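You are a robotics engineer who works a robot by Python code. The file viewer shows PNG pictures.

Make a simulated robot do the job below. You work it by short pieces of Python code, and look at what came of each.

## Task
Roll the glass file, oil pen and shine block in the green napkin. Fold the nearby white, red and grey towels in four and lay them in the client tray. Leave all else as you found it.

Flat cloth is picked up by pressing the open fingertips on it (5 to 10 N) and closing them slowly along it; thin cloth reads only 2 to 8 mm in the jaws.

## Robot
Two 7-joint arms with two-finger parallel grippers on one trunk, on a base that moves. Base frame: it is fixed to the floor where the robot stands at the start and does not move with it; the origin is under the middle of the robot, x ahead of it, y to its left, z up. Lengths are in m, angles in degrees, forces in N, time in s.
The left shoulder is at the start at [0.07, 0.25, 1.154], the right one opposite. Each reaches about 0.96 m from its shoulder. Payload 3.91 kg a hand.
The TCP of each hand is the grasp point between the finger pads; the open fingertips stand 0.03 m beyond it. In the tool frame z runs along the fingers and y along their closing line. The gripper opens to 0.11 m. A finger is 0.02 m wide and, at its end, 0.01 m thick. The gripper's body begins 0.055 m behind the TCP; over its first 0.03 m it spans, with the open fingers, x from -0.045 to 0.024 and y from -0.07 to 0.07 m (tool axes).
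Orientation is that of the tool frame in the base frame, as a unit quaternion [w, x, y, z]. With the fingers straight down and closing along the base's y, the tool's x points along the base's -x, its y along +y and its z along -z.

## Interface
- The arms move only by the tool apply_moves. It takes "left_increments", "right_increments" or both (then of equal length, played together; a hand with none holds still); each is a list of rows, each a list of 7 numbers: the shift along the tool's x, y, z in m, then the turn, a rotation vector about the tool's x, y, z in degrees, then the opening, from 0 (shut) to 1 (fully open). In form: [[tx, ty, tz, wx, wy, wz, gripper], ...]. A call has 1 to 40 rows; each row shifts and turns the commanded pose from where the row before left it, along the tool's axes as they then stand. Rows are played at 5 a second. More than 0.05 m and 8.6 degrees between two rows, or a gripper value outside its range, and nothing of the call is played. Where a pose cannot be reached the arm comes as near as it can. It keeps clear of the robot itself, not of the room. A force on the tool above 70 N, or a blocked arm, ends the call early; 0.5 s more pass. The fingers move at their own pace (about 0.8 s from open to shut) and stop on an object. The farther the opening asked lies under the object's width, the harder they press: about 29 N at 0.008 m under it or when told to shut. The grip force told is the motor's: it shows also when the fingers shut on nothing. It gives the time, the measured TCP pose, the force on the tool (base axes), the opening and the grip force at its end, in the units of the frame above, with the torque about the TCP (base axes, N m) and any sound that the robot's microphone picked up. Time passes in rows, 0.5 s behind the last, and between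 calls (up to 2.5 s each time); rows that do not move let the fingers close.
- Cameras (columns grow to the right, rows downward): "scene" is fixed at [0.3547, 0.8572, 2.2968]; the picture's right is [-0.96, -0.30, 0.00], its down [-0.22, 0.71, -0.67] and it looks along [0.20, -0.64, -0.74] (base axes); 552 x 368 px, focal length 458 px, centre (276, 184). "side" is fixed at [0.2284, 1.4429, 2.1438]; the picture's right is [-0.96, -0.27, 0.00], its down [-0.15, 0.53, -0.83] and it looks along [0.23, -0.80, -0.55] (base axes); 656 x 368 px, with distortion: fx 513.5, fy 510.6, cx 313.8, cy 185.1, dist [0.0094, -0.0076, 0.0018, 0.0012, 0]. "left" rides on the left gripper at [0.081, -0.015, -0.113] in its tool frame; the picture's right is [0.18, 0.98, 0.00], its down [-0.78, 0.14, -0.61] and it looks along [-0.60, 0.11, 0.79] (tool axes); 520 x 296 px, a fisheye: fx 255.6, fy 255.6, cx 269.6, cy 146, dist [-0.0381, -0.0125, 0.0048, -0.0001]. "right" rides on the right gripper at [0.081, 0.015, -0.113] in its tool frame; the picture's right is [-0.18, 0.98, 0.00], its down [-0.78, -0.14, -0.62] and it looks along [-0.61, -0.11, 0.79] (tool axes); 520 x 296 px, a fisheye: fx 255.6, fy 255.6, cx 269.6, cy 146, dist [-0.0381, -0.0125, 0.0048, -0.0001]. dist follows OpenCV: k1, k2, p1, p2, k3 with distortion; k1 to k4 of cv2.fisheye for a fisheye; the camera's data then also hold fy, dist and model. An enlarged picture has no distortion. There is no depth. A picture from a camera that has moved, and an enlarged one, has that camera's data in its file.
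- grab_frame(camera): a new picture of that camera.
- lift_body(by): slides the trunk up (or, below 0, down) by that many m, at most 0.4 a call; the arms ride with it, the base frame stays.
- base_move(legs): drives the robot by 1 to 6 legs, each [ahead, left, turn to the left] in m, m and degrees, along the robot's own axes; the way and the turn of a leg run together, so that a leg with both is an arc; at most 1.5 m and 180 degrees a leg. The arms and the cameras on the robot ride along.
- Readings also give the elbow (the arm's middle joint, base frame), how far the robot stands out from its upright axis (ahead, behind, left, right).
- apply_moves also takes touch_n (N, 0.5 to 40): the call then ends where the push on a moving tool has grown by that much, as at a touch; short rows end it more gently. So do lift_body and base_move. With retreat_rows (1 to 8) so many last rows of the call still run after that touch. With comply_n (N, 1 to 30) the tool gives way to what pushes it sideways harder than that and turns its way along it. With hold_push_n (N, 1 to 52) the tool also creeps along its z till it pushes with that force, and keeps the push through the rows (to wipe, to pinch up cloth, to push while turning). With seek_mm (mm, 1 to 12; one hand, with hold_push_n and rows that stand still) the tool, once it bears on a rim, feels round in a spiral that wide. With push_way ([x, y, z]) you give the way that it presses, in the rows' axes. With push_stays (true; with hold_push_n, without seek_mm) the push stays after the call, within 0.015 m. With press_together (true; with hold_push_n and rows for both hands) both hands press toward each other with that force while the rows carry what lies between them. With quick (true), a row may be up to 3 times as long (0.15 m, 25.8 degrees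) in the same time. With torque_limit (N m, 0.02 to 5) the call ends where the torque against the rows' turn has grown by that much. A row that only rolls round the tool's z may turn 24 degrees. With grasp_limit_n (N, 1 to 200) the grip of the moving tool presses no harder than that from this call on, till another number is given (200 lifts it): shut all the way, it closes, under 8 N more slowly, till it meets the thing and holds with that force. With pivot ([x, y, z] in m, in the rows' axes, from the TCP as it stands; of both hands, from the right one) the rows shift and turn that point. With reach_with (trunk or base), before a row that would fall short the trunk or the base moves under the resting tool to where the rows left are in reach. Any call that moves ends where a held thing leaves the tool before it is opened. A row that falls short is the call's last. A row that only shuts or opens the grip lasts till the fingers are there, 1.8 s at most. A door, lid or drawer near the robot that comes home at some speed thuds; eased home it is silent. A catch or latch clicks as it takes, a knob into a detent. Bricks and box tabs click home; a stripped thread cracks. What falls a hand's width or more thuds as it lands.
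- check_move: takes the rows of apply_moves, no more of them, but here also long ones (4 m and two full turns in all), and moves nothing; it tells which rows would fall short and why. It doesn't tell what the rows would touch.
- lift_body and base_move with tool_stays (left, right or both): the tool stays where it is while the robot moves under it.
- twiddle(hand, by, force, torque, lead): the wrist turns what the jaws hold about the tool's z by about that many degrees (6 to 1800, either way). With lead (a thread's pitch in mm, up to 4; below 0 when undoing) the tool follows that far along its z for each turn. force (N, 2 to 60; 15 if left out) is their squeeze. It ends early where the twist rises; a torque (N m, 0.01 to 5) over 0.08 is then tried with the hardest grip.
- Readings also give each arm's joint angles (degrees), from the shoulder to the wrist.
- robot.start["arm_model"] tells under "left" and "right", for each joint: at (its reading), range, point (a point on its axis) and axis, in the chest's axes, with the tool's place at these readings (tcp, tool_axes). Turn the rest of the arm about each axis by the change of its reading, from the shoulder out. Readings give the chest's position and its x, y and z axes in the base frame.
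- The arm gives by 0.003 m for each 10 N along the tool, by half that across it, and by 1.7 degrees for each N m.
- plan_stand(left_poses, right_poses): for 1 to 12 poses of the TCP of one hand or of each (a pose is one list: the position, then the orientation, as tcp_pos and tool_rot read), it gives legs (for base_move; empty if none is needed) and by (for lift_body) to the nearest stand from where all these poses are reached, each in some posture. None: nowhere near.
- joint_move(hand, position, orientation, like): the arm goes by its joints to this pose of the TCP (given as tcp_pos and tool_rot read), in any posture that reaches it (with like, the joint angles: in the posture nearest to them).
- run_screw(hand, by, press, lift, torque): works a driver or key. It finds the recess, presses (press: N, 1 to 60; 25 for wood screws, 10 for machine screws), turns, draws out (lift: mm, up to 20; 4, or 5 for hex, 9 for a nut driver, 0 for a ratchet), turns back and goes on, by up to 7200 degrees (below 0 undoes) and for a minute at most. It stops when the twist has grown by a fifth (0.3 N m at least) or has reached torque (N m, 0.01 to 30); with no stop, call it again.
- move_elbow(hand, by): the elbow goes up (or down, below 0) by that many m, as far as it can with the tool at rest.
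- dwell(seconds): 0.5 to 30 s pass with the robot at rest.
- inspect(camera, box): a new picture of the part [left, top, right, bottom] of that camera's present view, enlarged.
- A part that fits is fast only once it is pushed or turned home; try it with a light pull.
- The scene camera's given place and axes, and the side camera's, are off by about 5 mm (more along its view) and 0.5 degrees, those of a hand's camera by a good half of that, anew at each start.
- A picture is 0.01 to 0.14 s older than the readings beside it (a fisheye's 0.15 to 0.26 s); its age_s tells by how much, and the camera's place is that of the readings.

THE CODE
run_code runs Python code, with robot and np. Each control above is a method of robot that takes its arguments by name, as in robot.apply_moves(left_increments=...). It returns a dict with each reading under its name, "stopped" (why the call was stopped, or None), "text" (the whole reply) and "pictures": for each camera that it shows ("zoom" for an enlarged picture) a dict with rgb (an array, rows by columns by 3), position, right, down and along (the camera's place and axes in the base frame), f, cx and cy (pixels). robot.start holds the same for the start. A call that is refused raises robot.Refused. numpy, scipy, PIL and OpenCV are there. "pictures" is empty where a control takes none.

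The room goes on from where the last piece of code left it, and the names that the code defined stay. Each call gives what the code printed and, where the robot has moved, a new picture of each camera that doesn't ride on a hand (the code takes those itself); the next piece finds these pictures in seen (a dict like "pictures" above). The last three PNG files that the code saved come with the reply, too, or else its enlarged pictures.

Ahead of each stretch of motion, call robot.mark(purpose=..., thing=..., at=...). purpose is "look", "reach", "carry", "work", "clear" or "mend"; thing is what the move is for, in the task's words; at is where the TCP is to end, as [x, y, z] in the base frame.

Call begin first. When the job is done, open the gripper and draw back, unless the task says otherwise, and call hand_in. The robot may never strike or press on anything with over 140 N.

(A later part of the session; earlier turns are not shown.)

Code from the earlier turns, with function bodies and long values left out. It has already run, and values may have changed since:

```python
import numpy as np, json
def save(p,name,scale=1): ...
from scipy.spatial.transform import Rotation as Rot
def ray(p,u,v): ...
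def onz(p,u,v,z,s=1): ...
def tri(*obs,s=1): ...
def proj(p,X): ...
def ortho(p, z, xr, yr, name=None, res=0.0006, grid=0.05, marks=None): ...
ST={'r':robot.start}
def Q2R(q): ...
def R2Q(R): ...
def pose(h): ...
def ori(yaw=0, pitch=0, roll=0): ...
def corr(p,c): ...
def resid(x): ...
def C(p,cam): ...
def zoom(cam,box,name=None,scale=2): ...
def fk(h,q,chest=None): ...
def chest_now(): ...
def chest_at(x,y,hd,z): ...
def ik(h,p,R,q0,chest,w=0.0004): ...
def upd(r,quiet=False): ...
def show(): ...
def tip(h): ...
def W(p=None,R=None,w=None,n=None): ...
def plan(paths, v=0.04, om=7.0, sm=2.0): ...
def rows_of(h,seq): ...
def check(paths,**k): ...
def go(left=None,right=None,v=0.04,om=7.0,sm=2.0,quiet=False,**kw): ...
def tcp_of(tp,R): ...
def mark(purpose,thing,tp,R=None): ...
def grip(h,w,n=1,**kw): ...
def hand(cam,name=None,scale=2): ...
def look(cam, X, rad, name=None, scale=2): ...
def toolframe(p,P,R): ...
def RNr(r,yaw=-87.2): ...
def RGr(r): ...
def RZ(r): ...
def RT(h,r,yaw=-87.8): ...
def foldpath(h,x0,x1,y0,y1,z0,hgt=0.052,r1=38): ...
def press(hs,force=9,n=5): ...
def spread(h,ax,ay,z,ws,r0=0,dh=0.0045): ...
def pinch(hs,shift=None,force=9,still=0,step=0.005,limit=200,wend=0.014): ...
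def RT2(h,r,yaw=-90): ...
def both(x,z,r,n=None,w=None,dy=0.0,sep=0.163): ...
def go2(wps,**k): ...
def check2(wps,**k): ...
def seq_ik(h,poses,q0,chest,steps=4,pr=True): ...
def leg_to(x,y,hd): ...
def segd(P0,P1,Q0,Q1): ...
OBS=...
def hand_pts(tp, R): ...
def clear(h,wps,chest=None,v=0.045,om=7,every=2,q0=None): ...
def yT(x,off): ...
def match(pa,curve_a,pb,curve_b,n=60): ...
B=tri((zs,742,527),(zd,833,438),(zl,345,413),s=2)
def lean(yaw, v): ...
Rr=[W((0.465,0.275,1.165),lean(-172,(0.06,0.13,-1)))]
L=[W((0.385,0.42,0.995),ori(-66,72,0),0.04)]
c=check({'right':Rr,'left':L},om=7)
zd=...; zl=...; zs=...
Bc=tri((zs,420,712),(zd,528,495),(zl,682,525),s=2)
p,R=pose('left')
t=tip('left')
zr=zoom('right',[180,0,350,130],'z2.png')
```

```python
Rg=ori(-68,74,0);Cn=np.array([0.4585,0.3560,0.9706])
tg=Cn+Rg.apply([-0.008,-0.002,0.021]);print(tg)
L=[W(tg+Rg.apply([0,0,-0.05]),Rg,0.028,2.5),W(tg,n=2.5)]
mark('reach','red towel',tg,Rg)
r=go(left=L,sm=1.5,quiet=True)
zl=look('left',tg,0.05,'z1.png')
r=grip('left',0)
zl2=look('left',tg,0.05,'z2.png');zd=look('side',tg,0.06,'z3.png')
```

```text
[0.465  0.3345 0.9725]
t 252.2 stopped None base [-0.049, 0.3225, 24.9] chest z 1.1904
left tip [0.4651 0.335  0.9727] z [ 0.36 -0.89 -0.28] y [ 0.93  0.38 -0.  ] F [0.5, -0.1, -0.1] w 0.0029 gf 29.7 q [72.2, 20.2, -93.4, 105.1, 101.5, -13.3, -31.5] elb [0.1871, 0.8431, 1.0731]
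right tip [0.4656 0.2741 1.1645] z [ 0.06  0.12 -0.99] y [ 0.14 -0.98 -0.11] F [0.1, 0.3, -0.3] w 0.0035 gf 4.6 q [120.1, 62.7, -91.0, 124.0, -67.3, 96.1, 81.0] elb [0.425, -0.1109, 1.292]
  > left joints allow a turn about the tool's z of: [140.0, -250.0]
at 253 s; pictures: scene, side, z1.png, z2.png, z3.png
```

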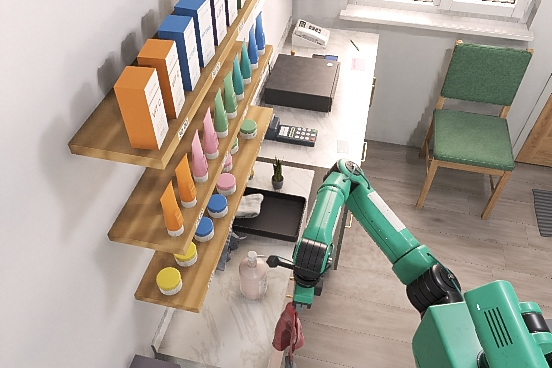

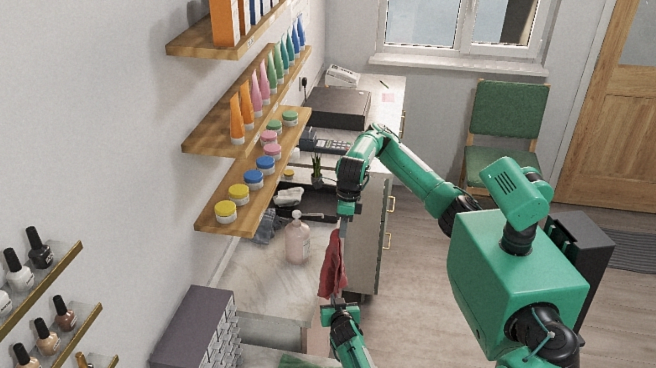

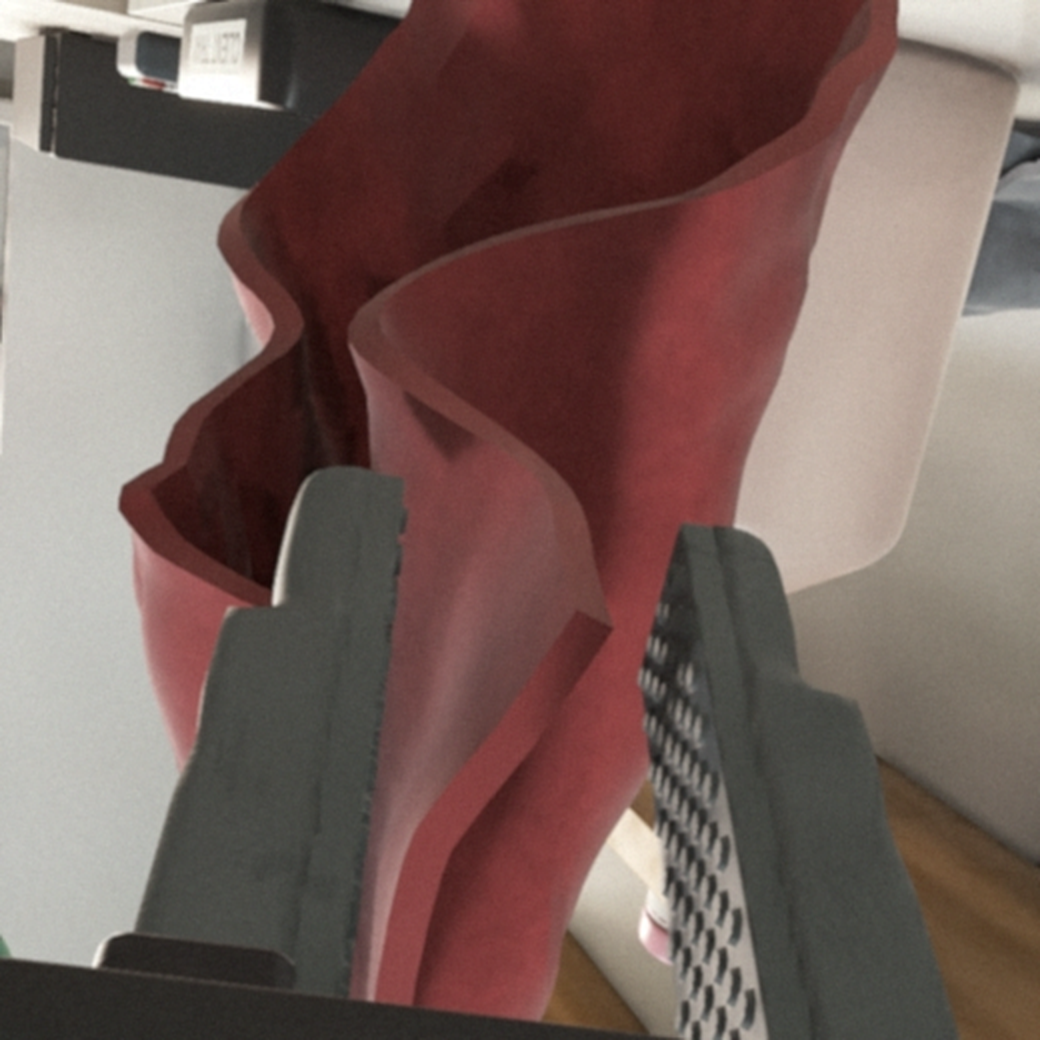

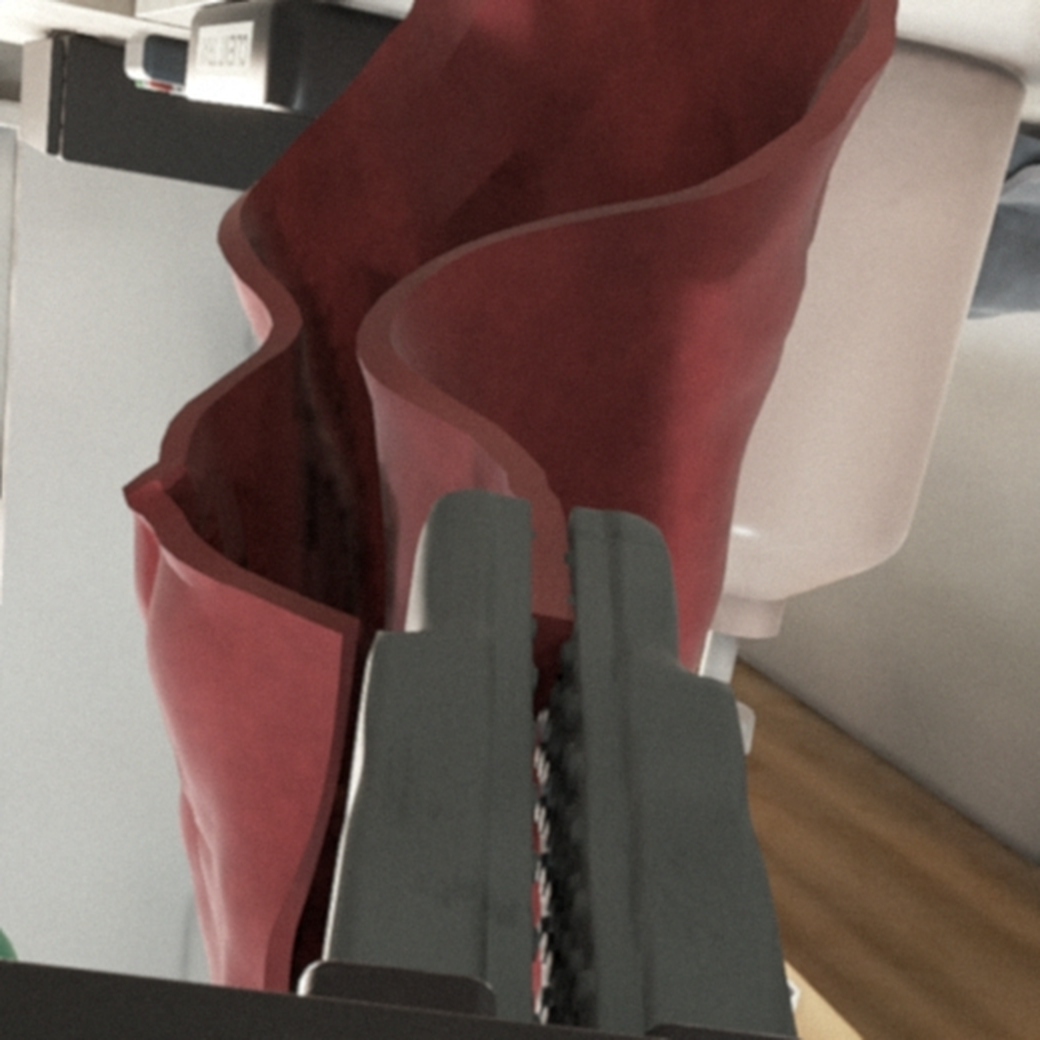

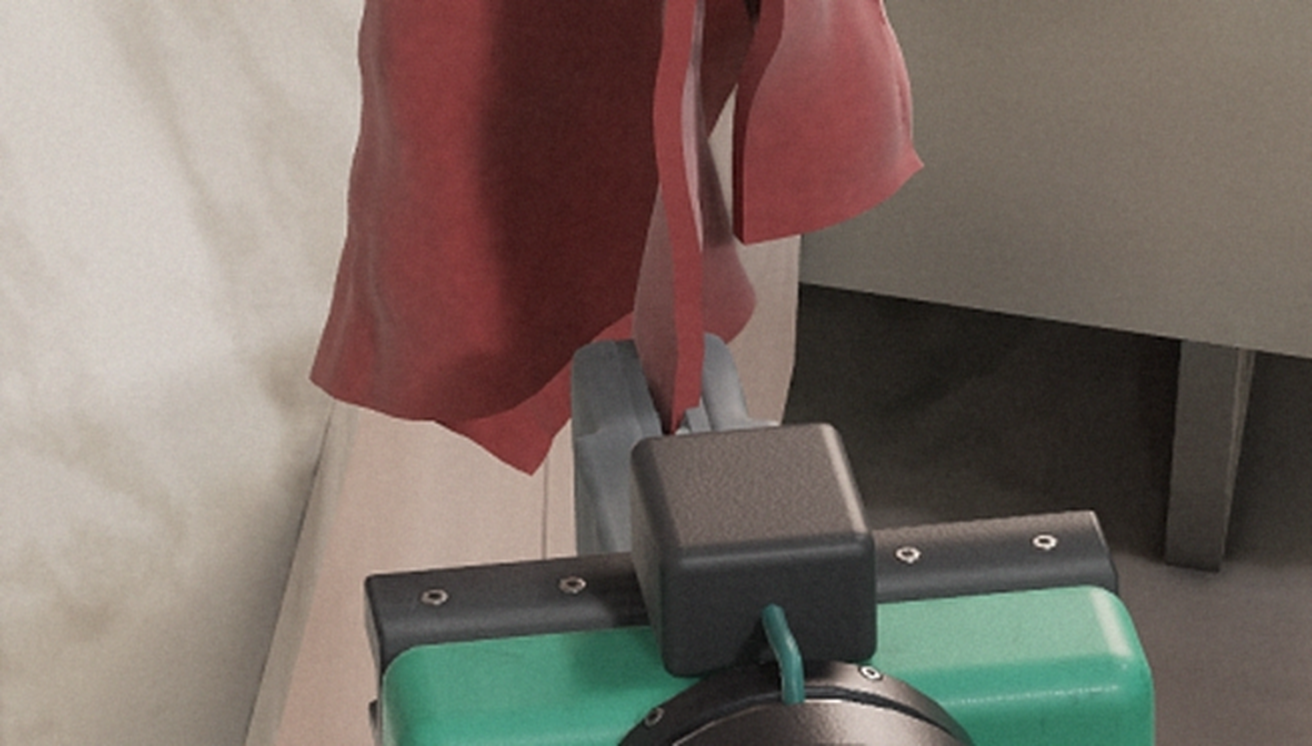

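```python
A0=tip('right');B0=tip('left');A1=np.array([0.46,0.29,1.11])
Rr=[];L=[]
for s in (0.25,0.5,0.75,1.0):
    A=A0+(A1-A0)*s;a=np.radians(72*(1-s));Lg=0.196
    Rr.append(W(A,lean(-172+42*s,(0.06,0.13,-1)),n=3));L.append(W(A+Lg*np.array([0,np.cos(a),-np.sin(a)]),ori(-68-20*s,74-60*s,0),n=3))
c=check({'right':Rr,'left':L})
if 'every row' in c['text']:
    mark('work','red towel',L[-1]['p'],L[-1]['R'])
    r=go(left=L,right=Rr,sm=2)
    zd=look('side',(0.46,0.37,1.03),0.15,'z1.png');zs=look('scene',tip('right')+[0,0.02,-0.04],0.07,'z2.png');pr_=hand('right','r.png')
```

```text
14 rows: every row is in reach
t 256.4 stopped None base [-0.049, 0.3225, 24.9] chest z 1.1901
left tip [0.4589 0.486  1.1099] z [ 0.01 -0.24 -0.97] y [1.   0.03 0.  ] F [0.5, 0.0, -0.2] w 0.0029 gf 28.5 q [108.9, 15.4, -93.7, 92.7, 116.3, -79.1, -37.2] elb [0.2069, 0.8171, 1.316]
right tip [0.4599 0.2905 1.11  ] z [ 0.06  0.13 -0.99] y [ 0.77 -0.64 -0.04] F [0.1, 0.2, -0.2] w 0.0035 gf 5.0 q [111.6, 62.3, -89.7, 128.0, -73.9, 91.5, 42.1] elb [0.438, -0.104, 1.2659]
  > left joints allow a turn about the tool's z of: [140.0, -240.0]
  > right joints allow a turn about the tool's z of: [130.0, -210.0]
at 258 s; pictures: scene, side, z1.png, z2.png, r.png
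```

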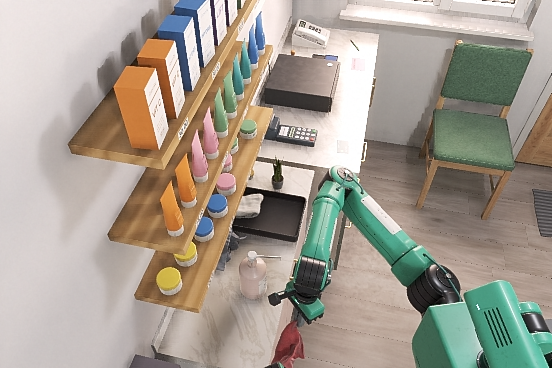

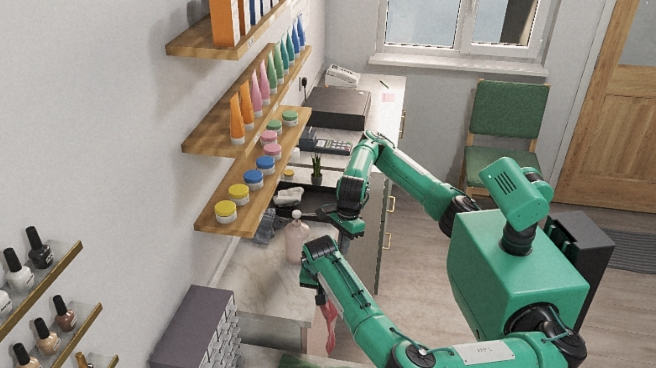

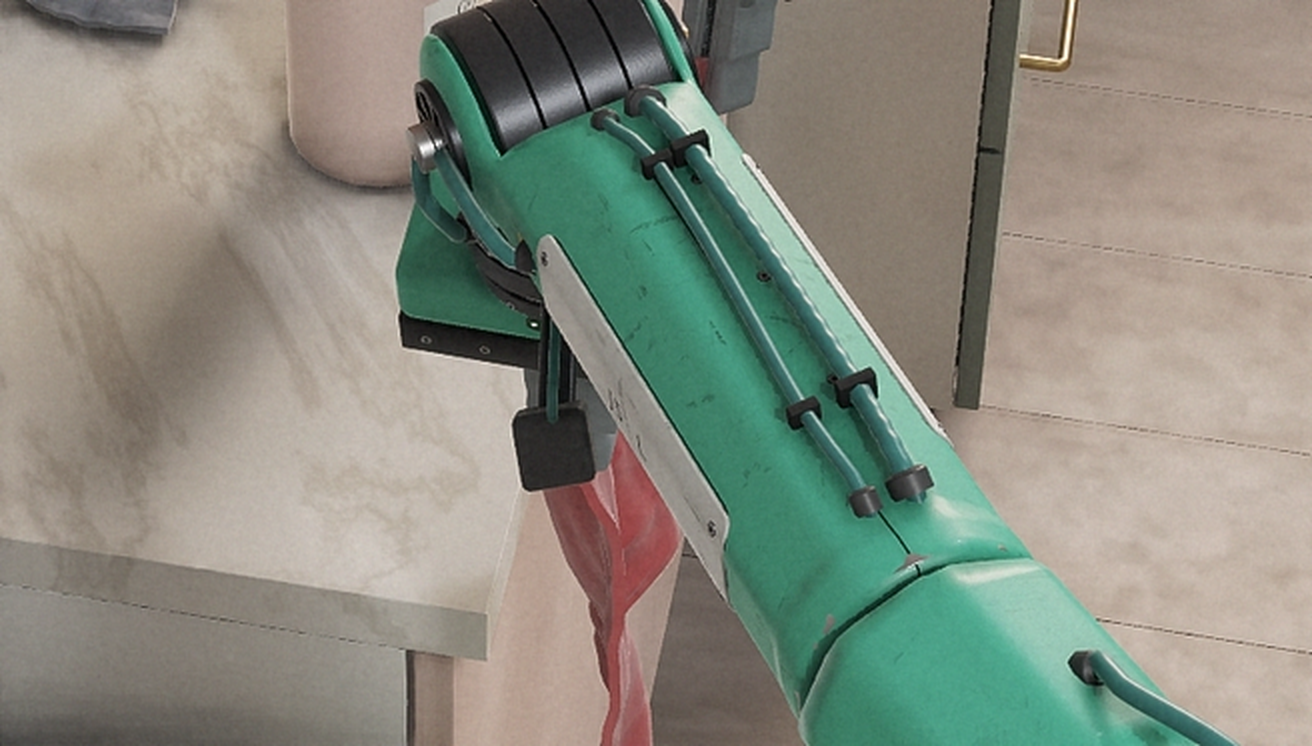

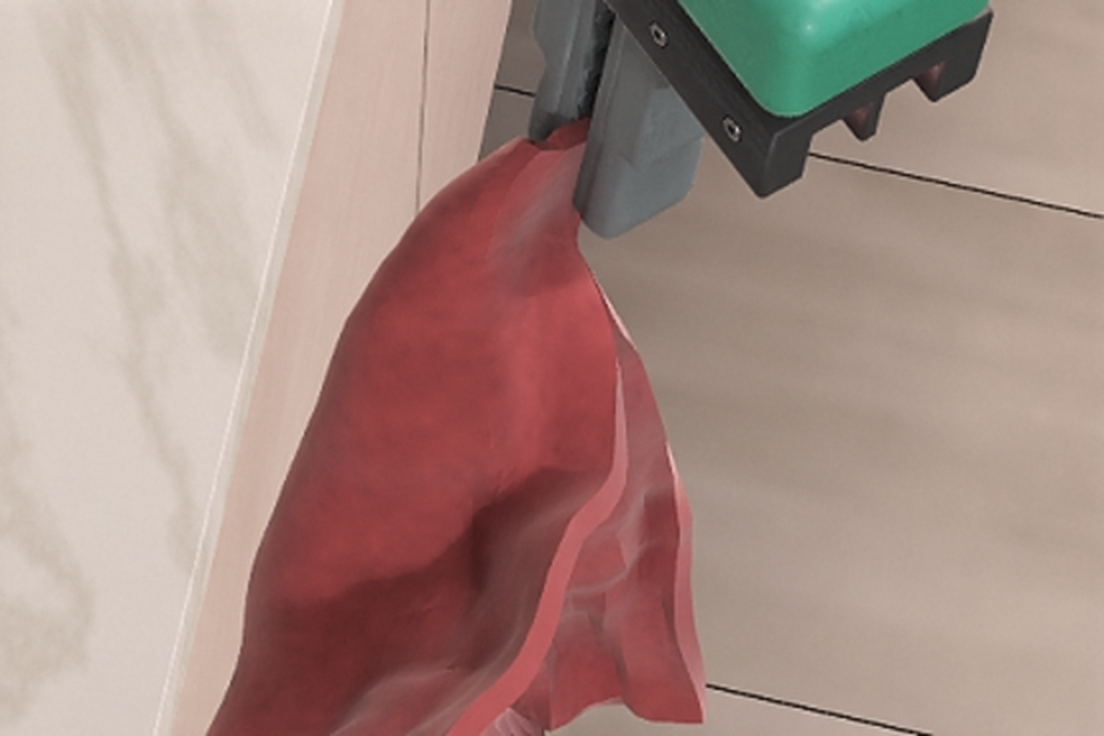

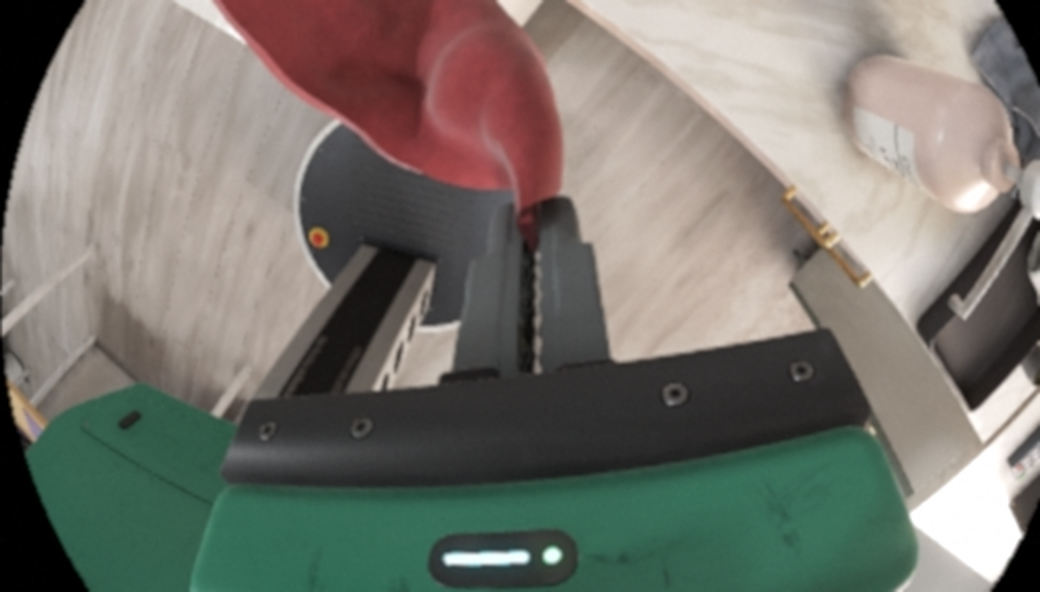

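```python
T2=(-0.18,0.62,0.0)
def moved(h,st):
    x0,y0,h0=ST['r']['robot x, y, heading'];Rz=Rot.from_euler('z',st[2]-h0,degrees=True)
    return Rz.apply(tip(h)-[x0,y0,0])+[st[0],st[1],0],Rz*pose(h)[1]
for cz in (1.19,):
    ch=chest_at(*T2,cz)
    seq_ik('right',[('start',*moved('right',T2)),('rot',(0.26,0.56,1.06),ori(-190,0,-15)),('touch',(0.262,0.72,0.98),ori(-220,0,-25)),('mid',(0.27,0.60,0.87),ori(-220,0,-30)),('end',(0.263,0.705,0.785),ori(-220,0,-45)),('up',(0.22,0.68,0.86),ori(-160,0,-10)),('grasp',(0.28,0.66,0.762),ori(-86,0,55))],ST['r']['right_joint angles'],ch)
    seq_ik('left',[('start',*moved('left',T2)),('rot',(0.44,0.68,1.06),ori(-145,10,0)),('touch',(0.475,0.735,0.98),ori(-176,0,0)),('mid',(0.483,0.615,0.87),ori(-176,0,10)),('end',(0.476,0.72,0.785),ori(-176,0,42))],ST['r']['left_joint angles'],ch)
zr=zoom('right',[60,0,330,80],'z1.png');pl_=hand('left','l.png')
```

```text
start      [111  61 -90 127 -74  91  42] 0.0 0.0 [0.084 0.028 1.266]
  rot        [106  38 -94 125 -77  73  96] 0.0 0.0 [0.203 0.137 1.281]
  touch      [  98   14  -99  120 -109   67  152] 0.0 0.0 [0.279 0.292 1.242]
  mid        [  87   34 -110  129 -133   57  149] 0.0 0.0 [0.23  0.161 1.163]
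  end        [  41   25  -83  118 -164   62  133] 0.0009 0.8 [0.136 0.217 0.913]
  up         [  70   16  -89  114 -106   84   76] 0.0 0.0 [0.256 0.275 1.061]
  grasp      [  82   -6 -137  112 -160   93   52] 0.0 0.0 [0.28  0.424 1.122]
  start      [108  16 -94  92 116 -79 -38] 0.0 0.0 [0.26  0.958 1.314]
  rot        [102  23 -96  81 111 -90 -87] 0.0 0.0 [0.258 1.005 1.268]
  touch      [  98   26 -100   84   98  -84 -120] 0.0 0.0 [0.253 1.03  1.237]
  mid        [  86   15 -100   74   94  -69 -118] 0.0 0.0 [0.279 0.955 1.161]
  end        [  64   37  -85   78  110  -49 -152] 0.0 0.0 [0.189 1.093 1.048]
at 258 s; pictures: z1.png, l.png
```

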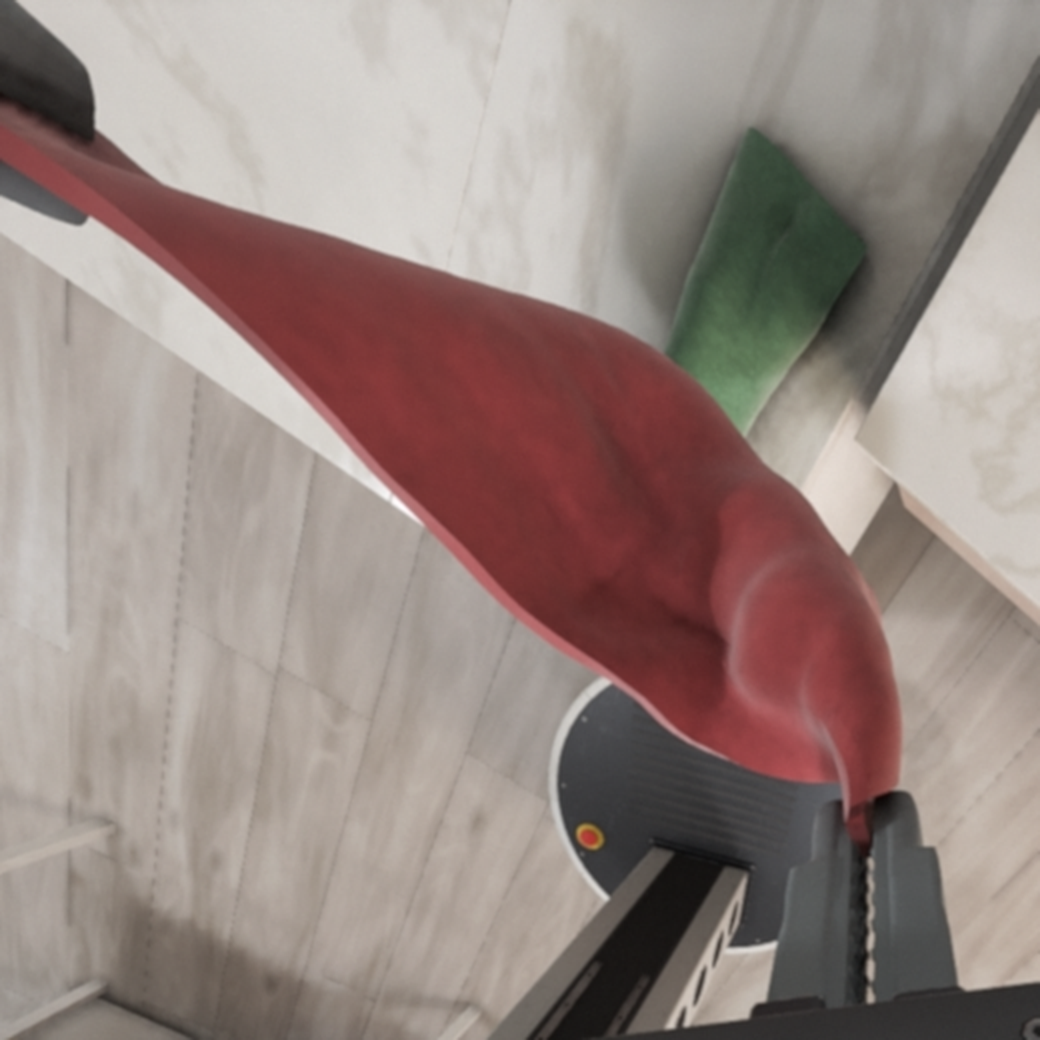

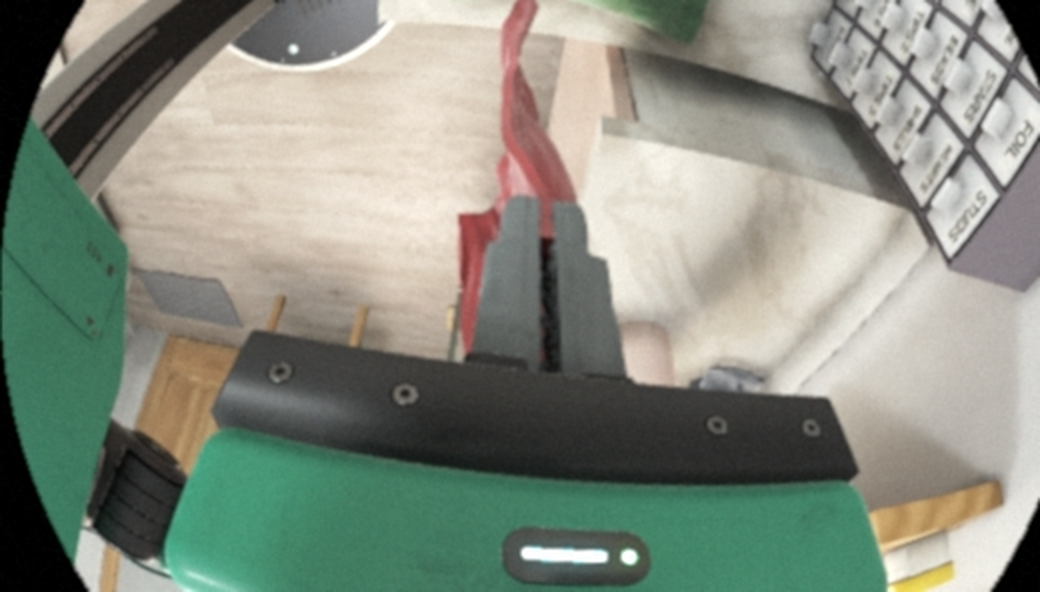

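```python
def pair(x,yc,z,sep,RR_,RL_,n=None,w=None,ang=3.7,dzl=0.002):
    d=np.array([-np.sin(np.radians(ang)),np.cos(np.radians(ang)),0])*sep/2;c=np.array([x,yc,z])
    return (W(c+d+[0,0,dzl],RL_,w,n),W(c-d,RR_,w,n))
Pp=[pair(0.50,0.56,1.09,0.205,lean(-115,(0.03,0.13,-1)),ori(-87,10,6),ang=2),pair(0.555,0.712,1.03,0.212,lean(-100,(0.0,0.15,-1)),ori(-86,6,10))]
clear('right',[b for a,b in Pp]);c=check2(Pp)
if 'every row' in c['text']:
    mark('carry','red towel',Pp[-1][0]['p'],Pp[-1][0]['R'])
    r=go2(Pp,v=0.035,sm=3)
    pl_=hand('left','l.png');zr=zoom('right',[100,0,400,80],'z1.png');zl=zoom('left',[130,0,400,80],'z2.png')
```

```text
end q [ 98.  16. -93.  77. -82.  82.   5.] joint margin 18.0
   nozzle (np.float64(0.119), 'upper', 6, array([0.517, 0.131, 1.26 ]))
   lotion (np.float64(0.193), 'upper', 6, array([0.517, 0.131, 1.26 ]))
   shelf (np.float64(0.117), 'fore', 8, array([0.514, 0.196, 1.242]))
   plant (np.float64(0.371), 'upper', 0, array([ 0.449, -0.093,  1.266]))
11 rows: every row is in reach
t 262.0 stopped None base [-0.049, 0.3225, 24.9] chest z 1.1899
left tip [0.5485 0.8175 1.0324] z [ 0.18 -0.09 -0.98] y [0.98 0.09 0.17] F [0.2, 0.1, 0.1] w 0.0029 gf 28.8 q [101.0, 31.6, -100.0, 71.1, 102.8, -77.7, -72.2] elb [0.1389, 0.9019, 1.2541]
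right tip [0.5611 0.6065 1.0303] z [ 0.    0.15 -0.99] y [ 0.99 -0.17 -0.02] F [0.0, 0.0, -0.1] w 0.0035 gf 5.0 q [98.0, 16.9, -93.1, 78.1, -82.2, 82.3, 5.9] elb [0.5099, 0.203, 1.243]
  > left joints allow a turn about the tool's z of: [100.0, -250.0]
  > right joints allow a turn about the tool's z of: [170.0, -170.0]
at 262 s; pictures: scene, side, l.png, z1.png, z2.png
```

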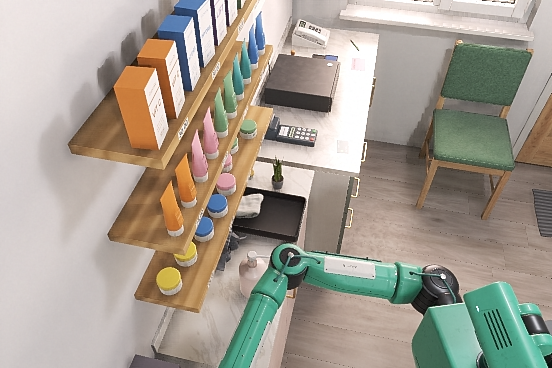

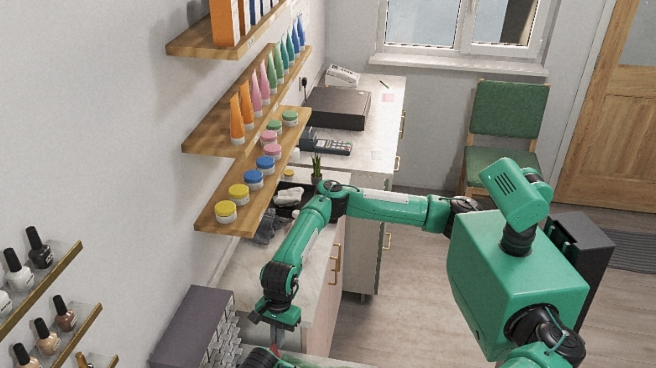

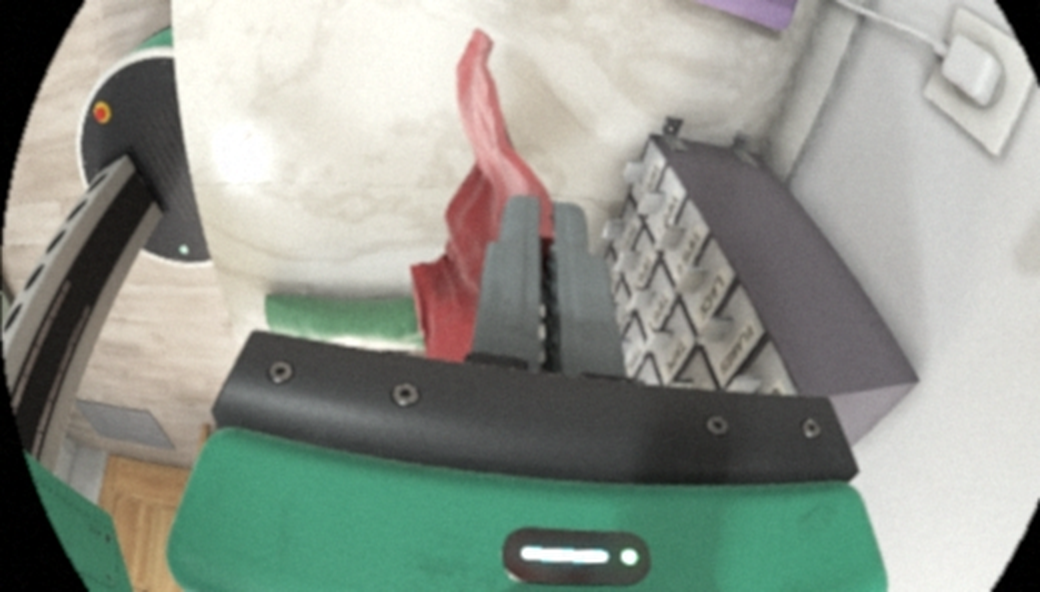

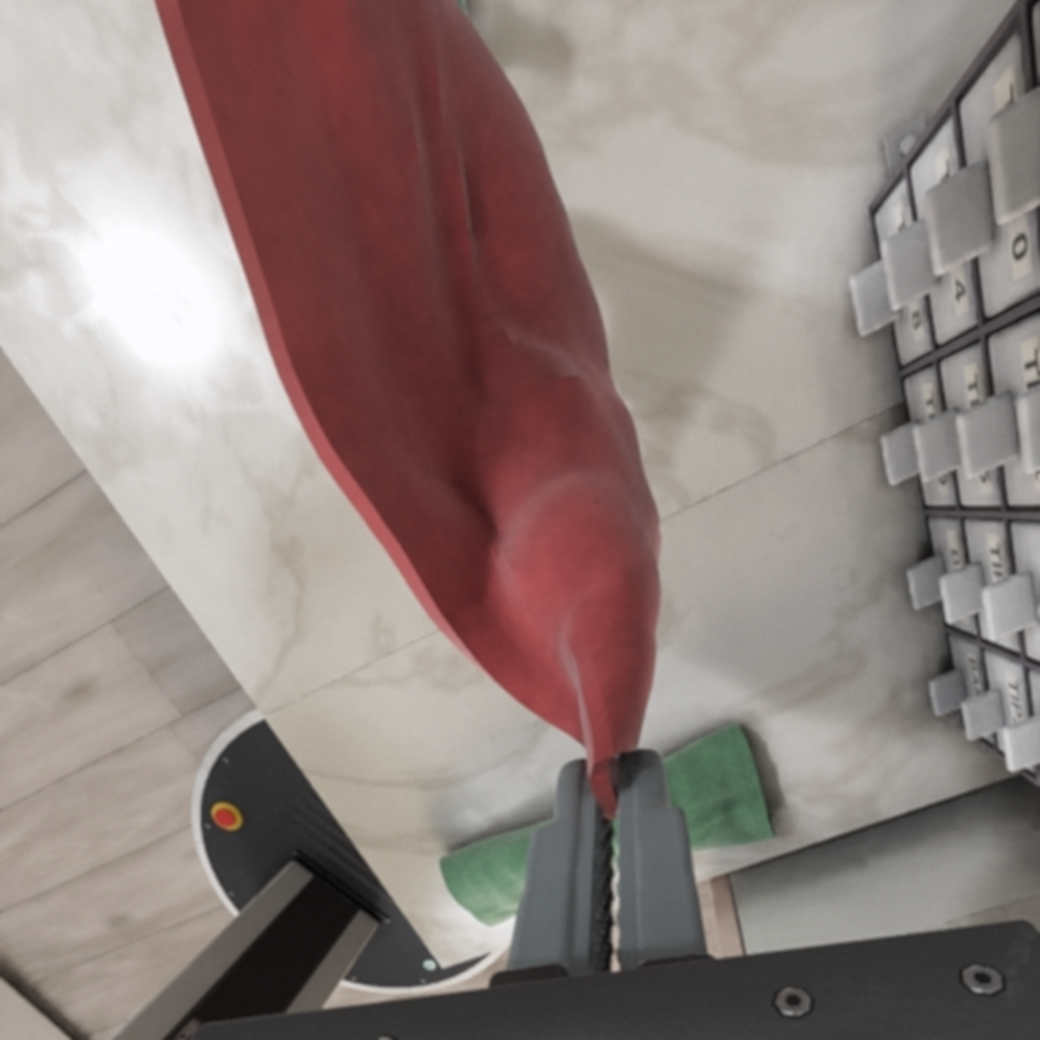

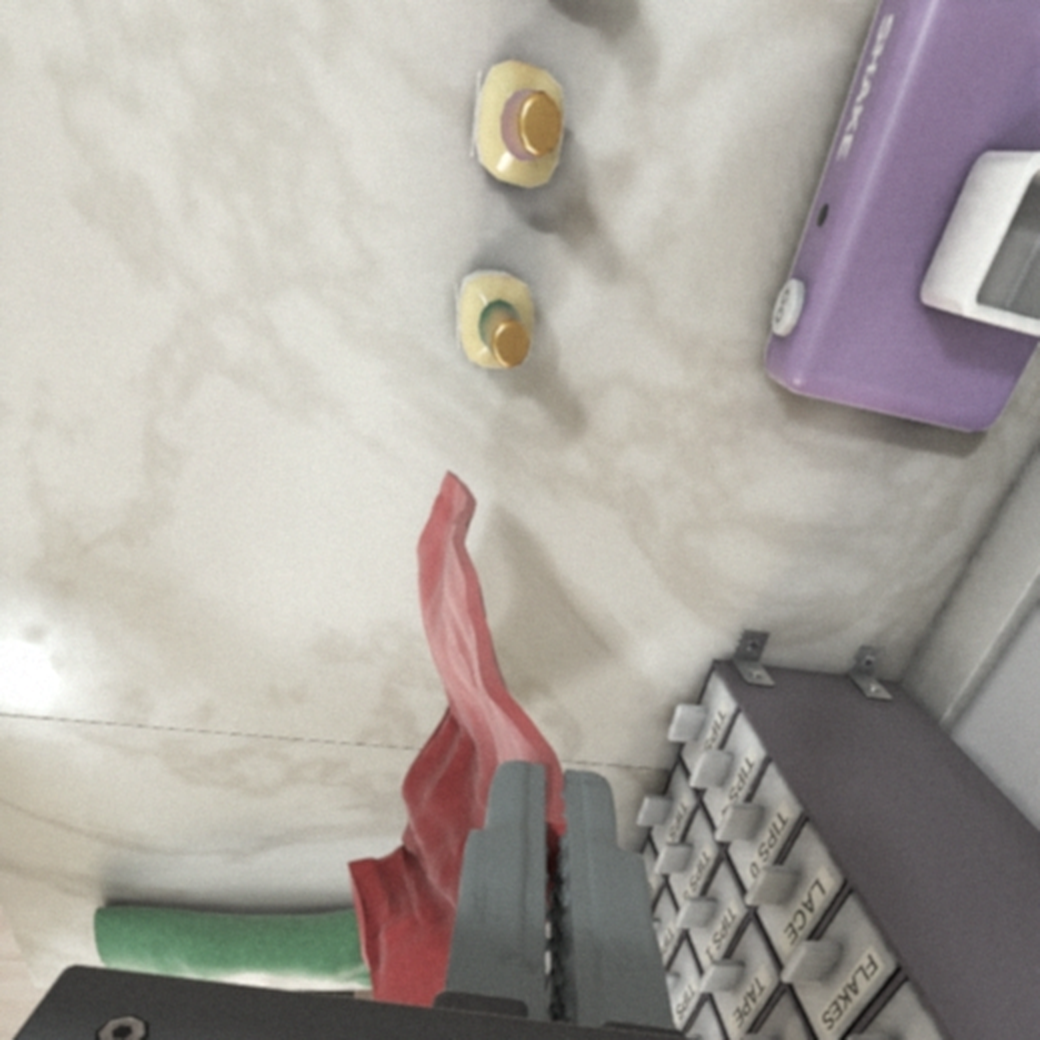

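```python
RRf=ori(-128,-4,-38)
Pp=[pair(0.545,0.712,1.005,0.221,RRf,ori(-86,8,20),n=6)]
print([ (np.round(c_,3).tolist(),r_) for c_,r_ in hand_pts(Pp[0][1]['p'],RRf) if c_[0]>0.62])
clear('right',[b for a,b in Pp]);c=check2(Pp)
if 'every row' in c['text']:
    mark('work','red towel',Pp[-1][0]['p'],Pp[-1][0]['R'])
    r=go2(Pp,v=0.035,sm=2)
    pl_=hand('left','l.png');zr=zoom('right',[100,0,400,80],'z1.png');zl=zoom('left',[130,0,400,150],'z2.png')
```

```text
[([0.622, 0.492, 1.084], 0.012), ([0.624, 0.554, 1.116], 0.012), ([0.635, 0.551, 1.053], 0.012), ([0.654, 0.532, 1.087], 0.012), ([0.66, 0.614, 1.134], 0.03), ([0.679, 0.601, 1.116], 0.03), ([0.633, 0.526, 1.146], 0.04), ([0.651, 0.509, 1.178], 0.04)]
end q [ 85.  23. -83.  71. -61.  77.  16.] joint margin 33.0
   nozzle (np.float64(0.053), 'upper', 8, array([0.521, 0.162, 1.159]))
   lotion (np.float64(0.118), 'upper', 8, array([0.521, 0.162, 1.159]))
   shelf (np.float64(0.041), 'fore', 8, array([0.521, 0.162, 1.159]))
   plant (np.float64(0.506), 'upper', 8, array([0.521, 0.162, 1.159]))
9 rows: every row is in reach
t 264.6 stopped None base [-0.049, 0.3225, 24.9] chest z 1.1898
left tip [0.5378 0.8226 1.0062] z [ 0.34 -0.11 -0.93] y [0.94 0.11 0.33] F [0.5, 0.0, -0.1] w 0.0029 gf 29.0 q [99.0, 39.0, -100.6, 81.8, 97.5, -64.8, -67.9] elb [0.0982, 0.9312, 1.237]
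right tip [0.5517 0.6013 1.0054] z [-0.45  0.43 -0.78] y [ 0.64 -0.45 -0.62] F [0.2, 0.0, -0.4] w 0.0035 gf 5.2 q [84.9, 23.7, -82.5, 71.9, -61.3, 76.9, 16.6] elb [0.5191, 0.1568, 1.16]
  > left joints allow a turn about the tool's z of: [100.0, -240.0]
  > right joints allow a turn about the tool's z of: [190.0, -190.0]
at 266 s; pictures: scene, side, l.png, z1.png, z2.png
```

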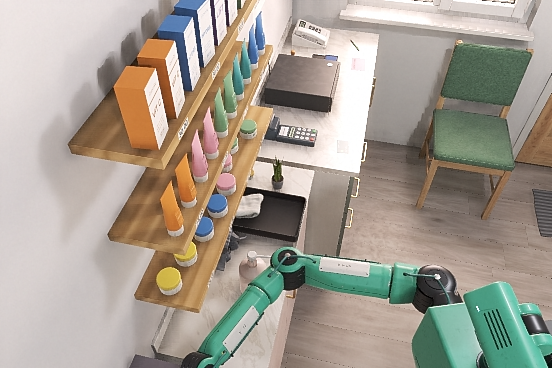

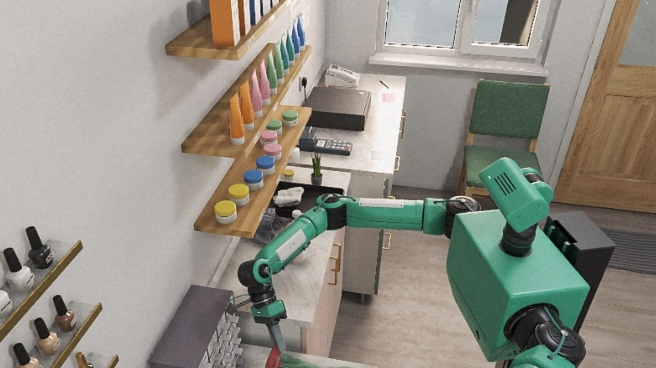

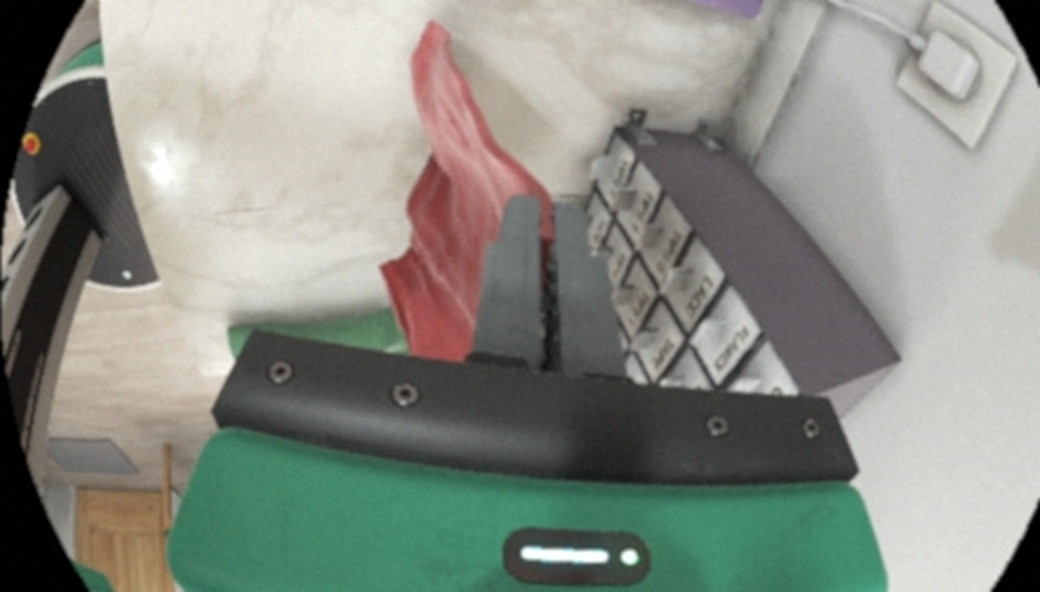

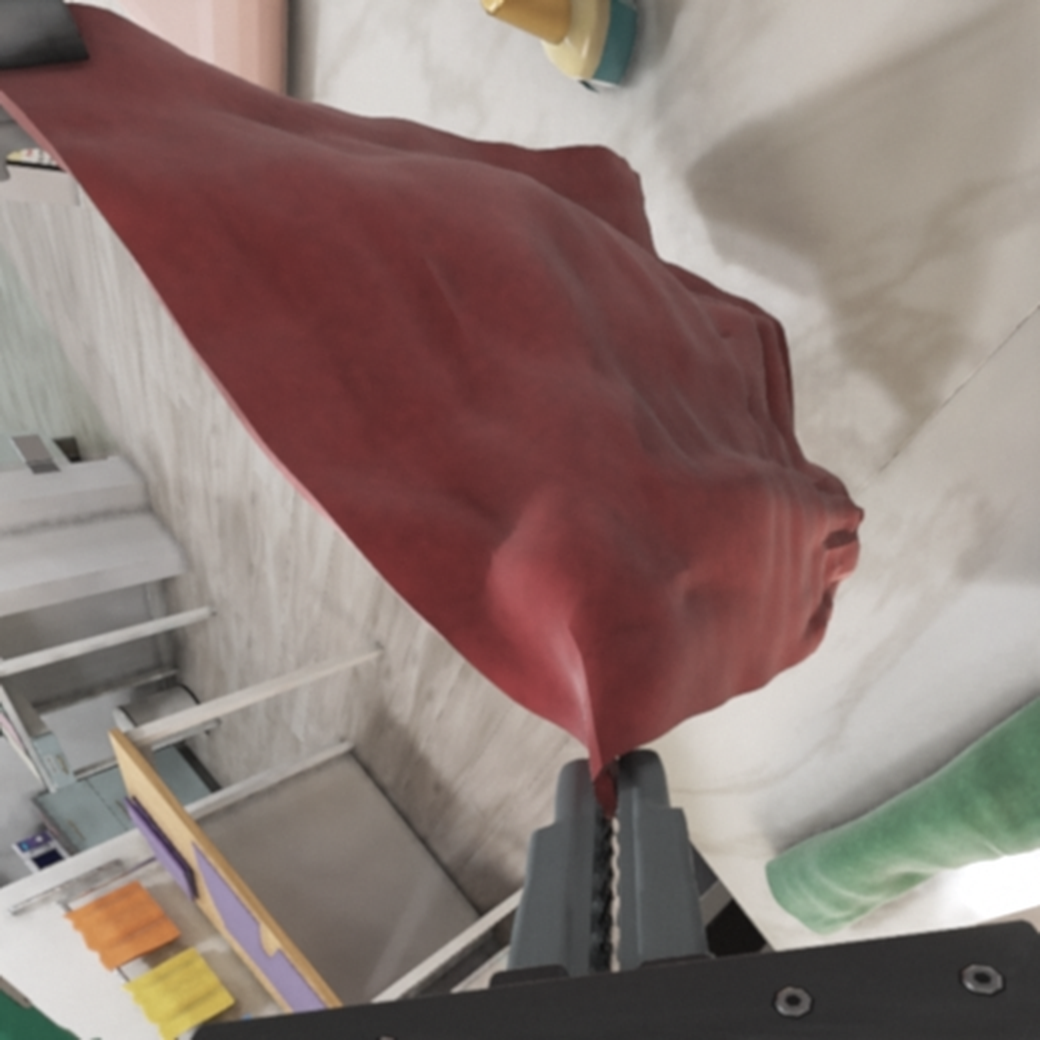

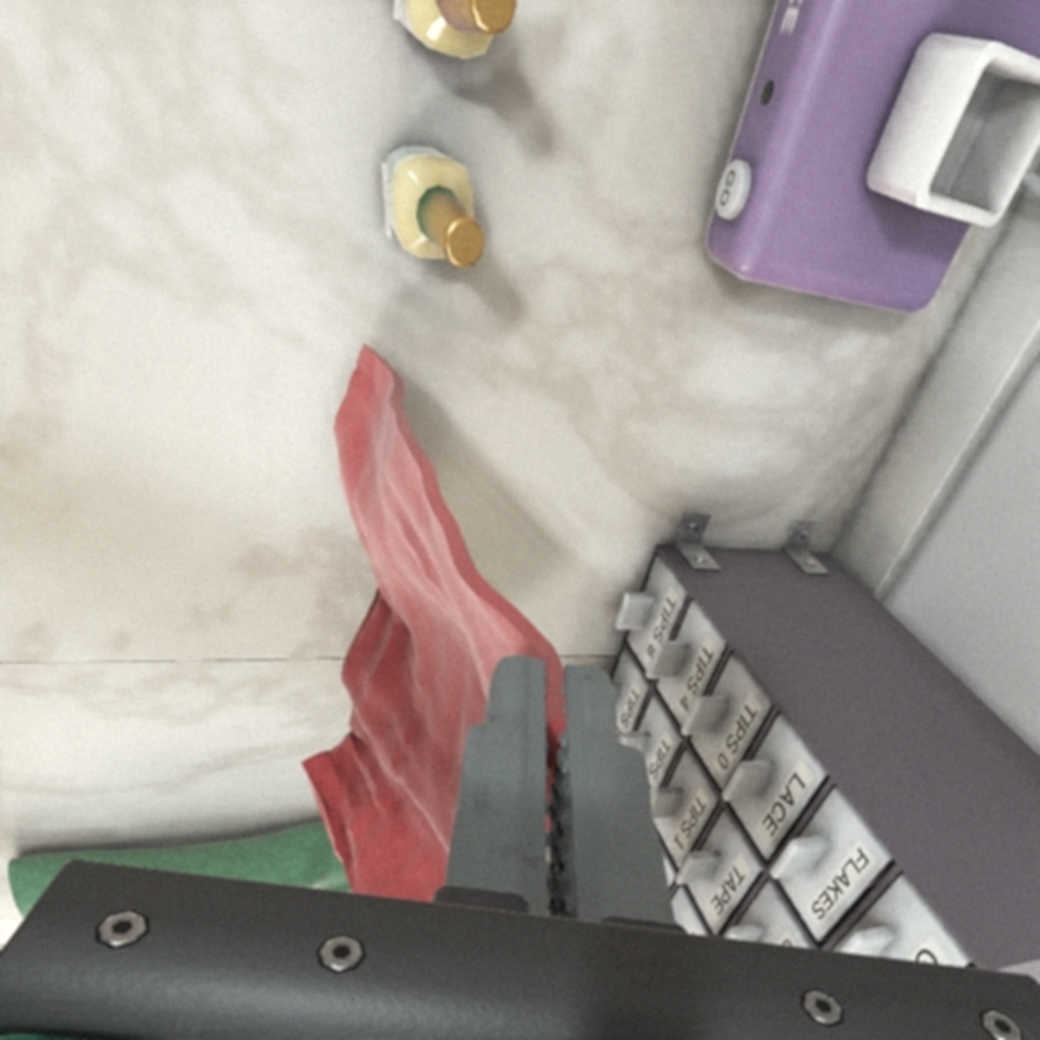

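```python
OBS['roll']=((0.385,0.49,0.772),(0.60,0.485,0.772),0.032);OBS['counter']=((0.54,0.38,0.87),(0.59,-0.5,0.87),0.012);OBS['chest']=((0.72,0.47,1.01),(0.70,0.745,1.01),0.012)
RRf=ori(-128,0,-33)
Pp=[pair(0.55,0.728,0.978,0.221,ori(-128,-3,-37),ori(-86,8,24),n=2),pair(0.505,0.730,0.95,0.221,None,ori(-86,8,28),n=2),pair(0.44,0.730,0.895,0.221,None,ori(-86,8,33),n=3),pair(0.38,0.730,0.835,0.221,RRf,ori(-86,8,38),n=3),pair(0.335,0.730,0.777,0.221,RRf,ori(-86,6,42),n=3,dzl=0.004)]
clear('right',[b for a,b in Pp],every=1);c=check2(Pp)
```

```text
end q [ 71.  17. -99.  91. -83.  52.  39.] joint margin 38.0
   nozzle (np.float64(0.036), 'upper', 8, array([0.512, 0.169, 1.103]))
   lotion (np.float64(0.09), 'upper', 8, array([0.512, 0.169, 1.103]))
   shelf (np.float64(0.037), 'fore', 0, array([0.521, 0.164, 1.156]))
   plant (np.float64(0.503), 'upper', 8, array([0.512, 0.169, 1.103]))
   roll (np.float64(0.031), 'hand', 14, array([0.496, 0.194, 1.059]))
   counter (np.float64(0.096), 'fore', 13, array([0.498, 0.193, 1.062]))
   chest (np.float64(0.039), 'hand', 3, array([0.518, 0.178, 1.143]))
15 rows: every row is in reach
at 266 s; pictures: scene, side
```

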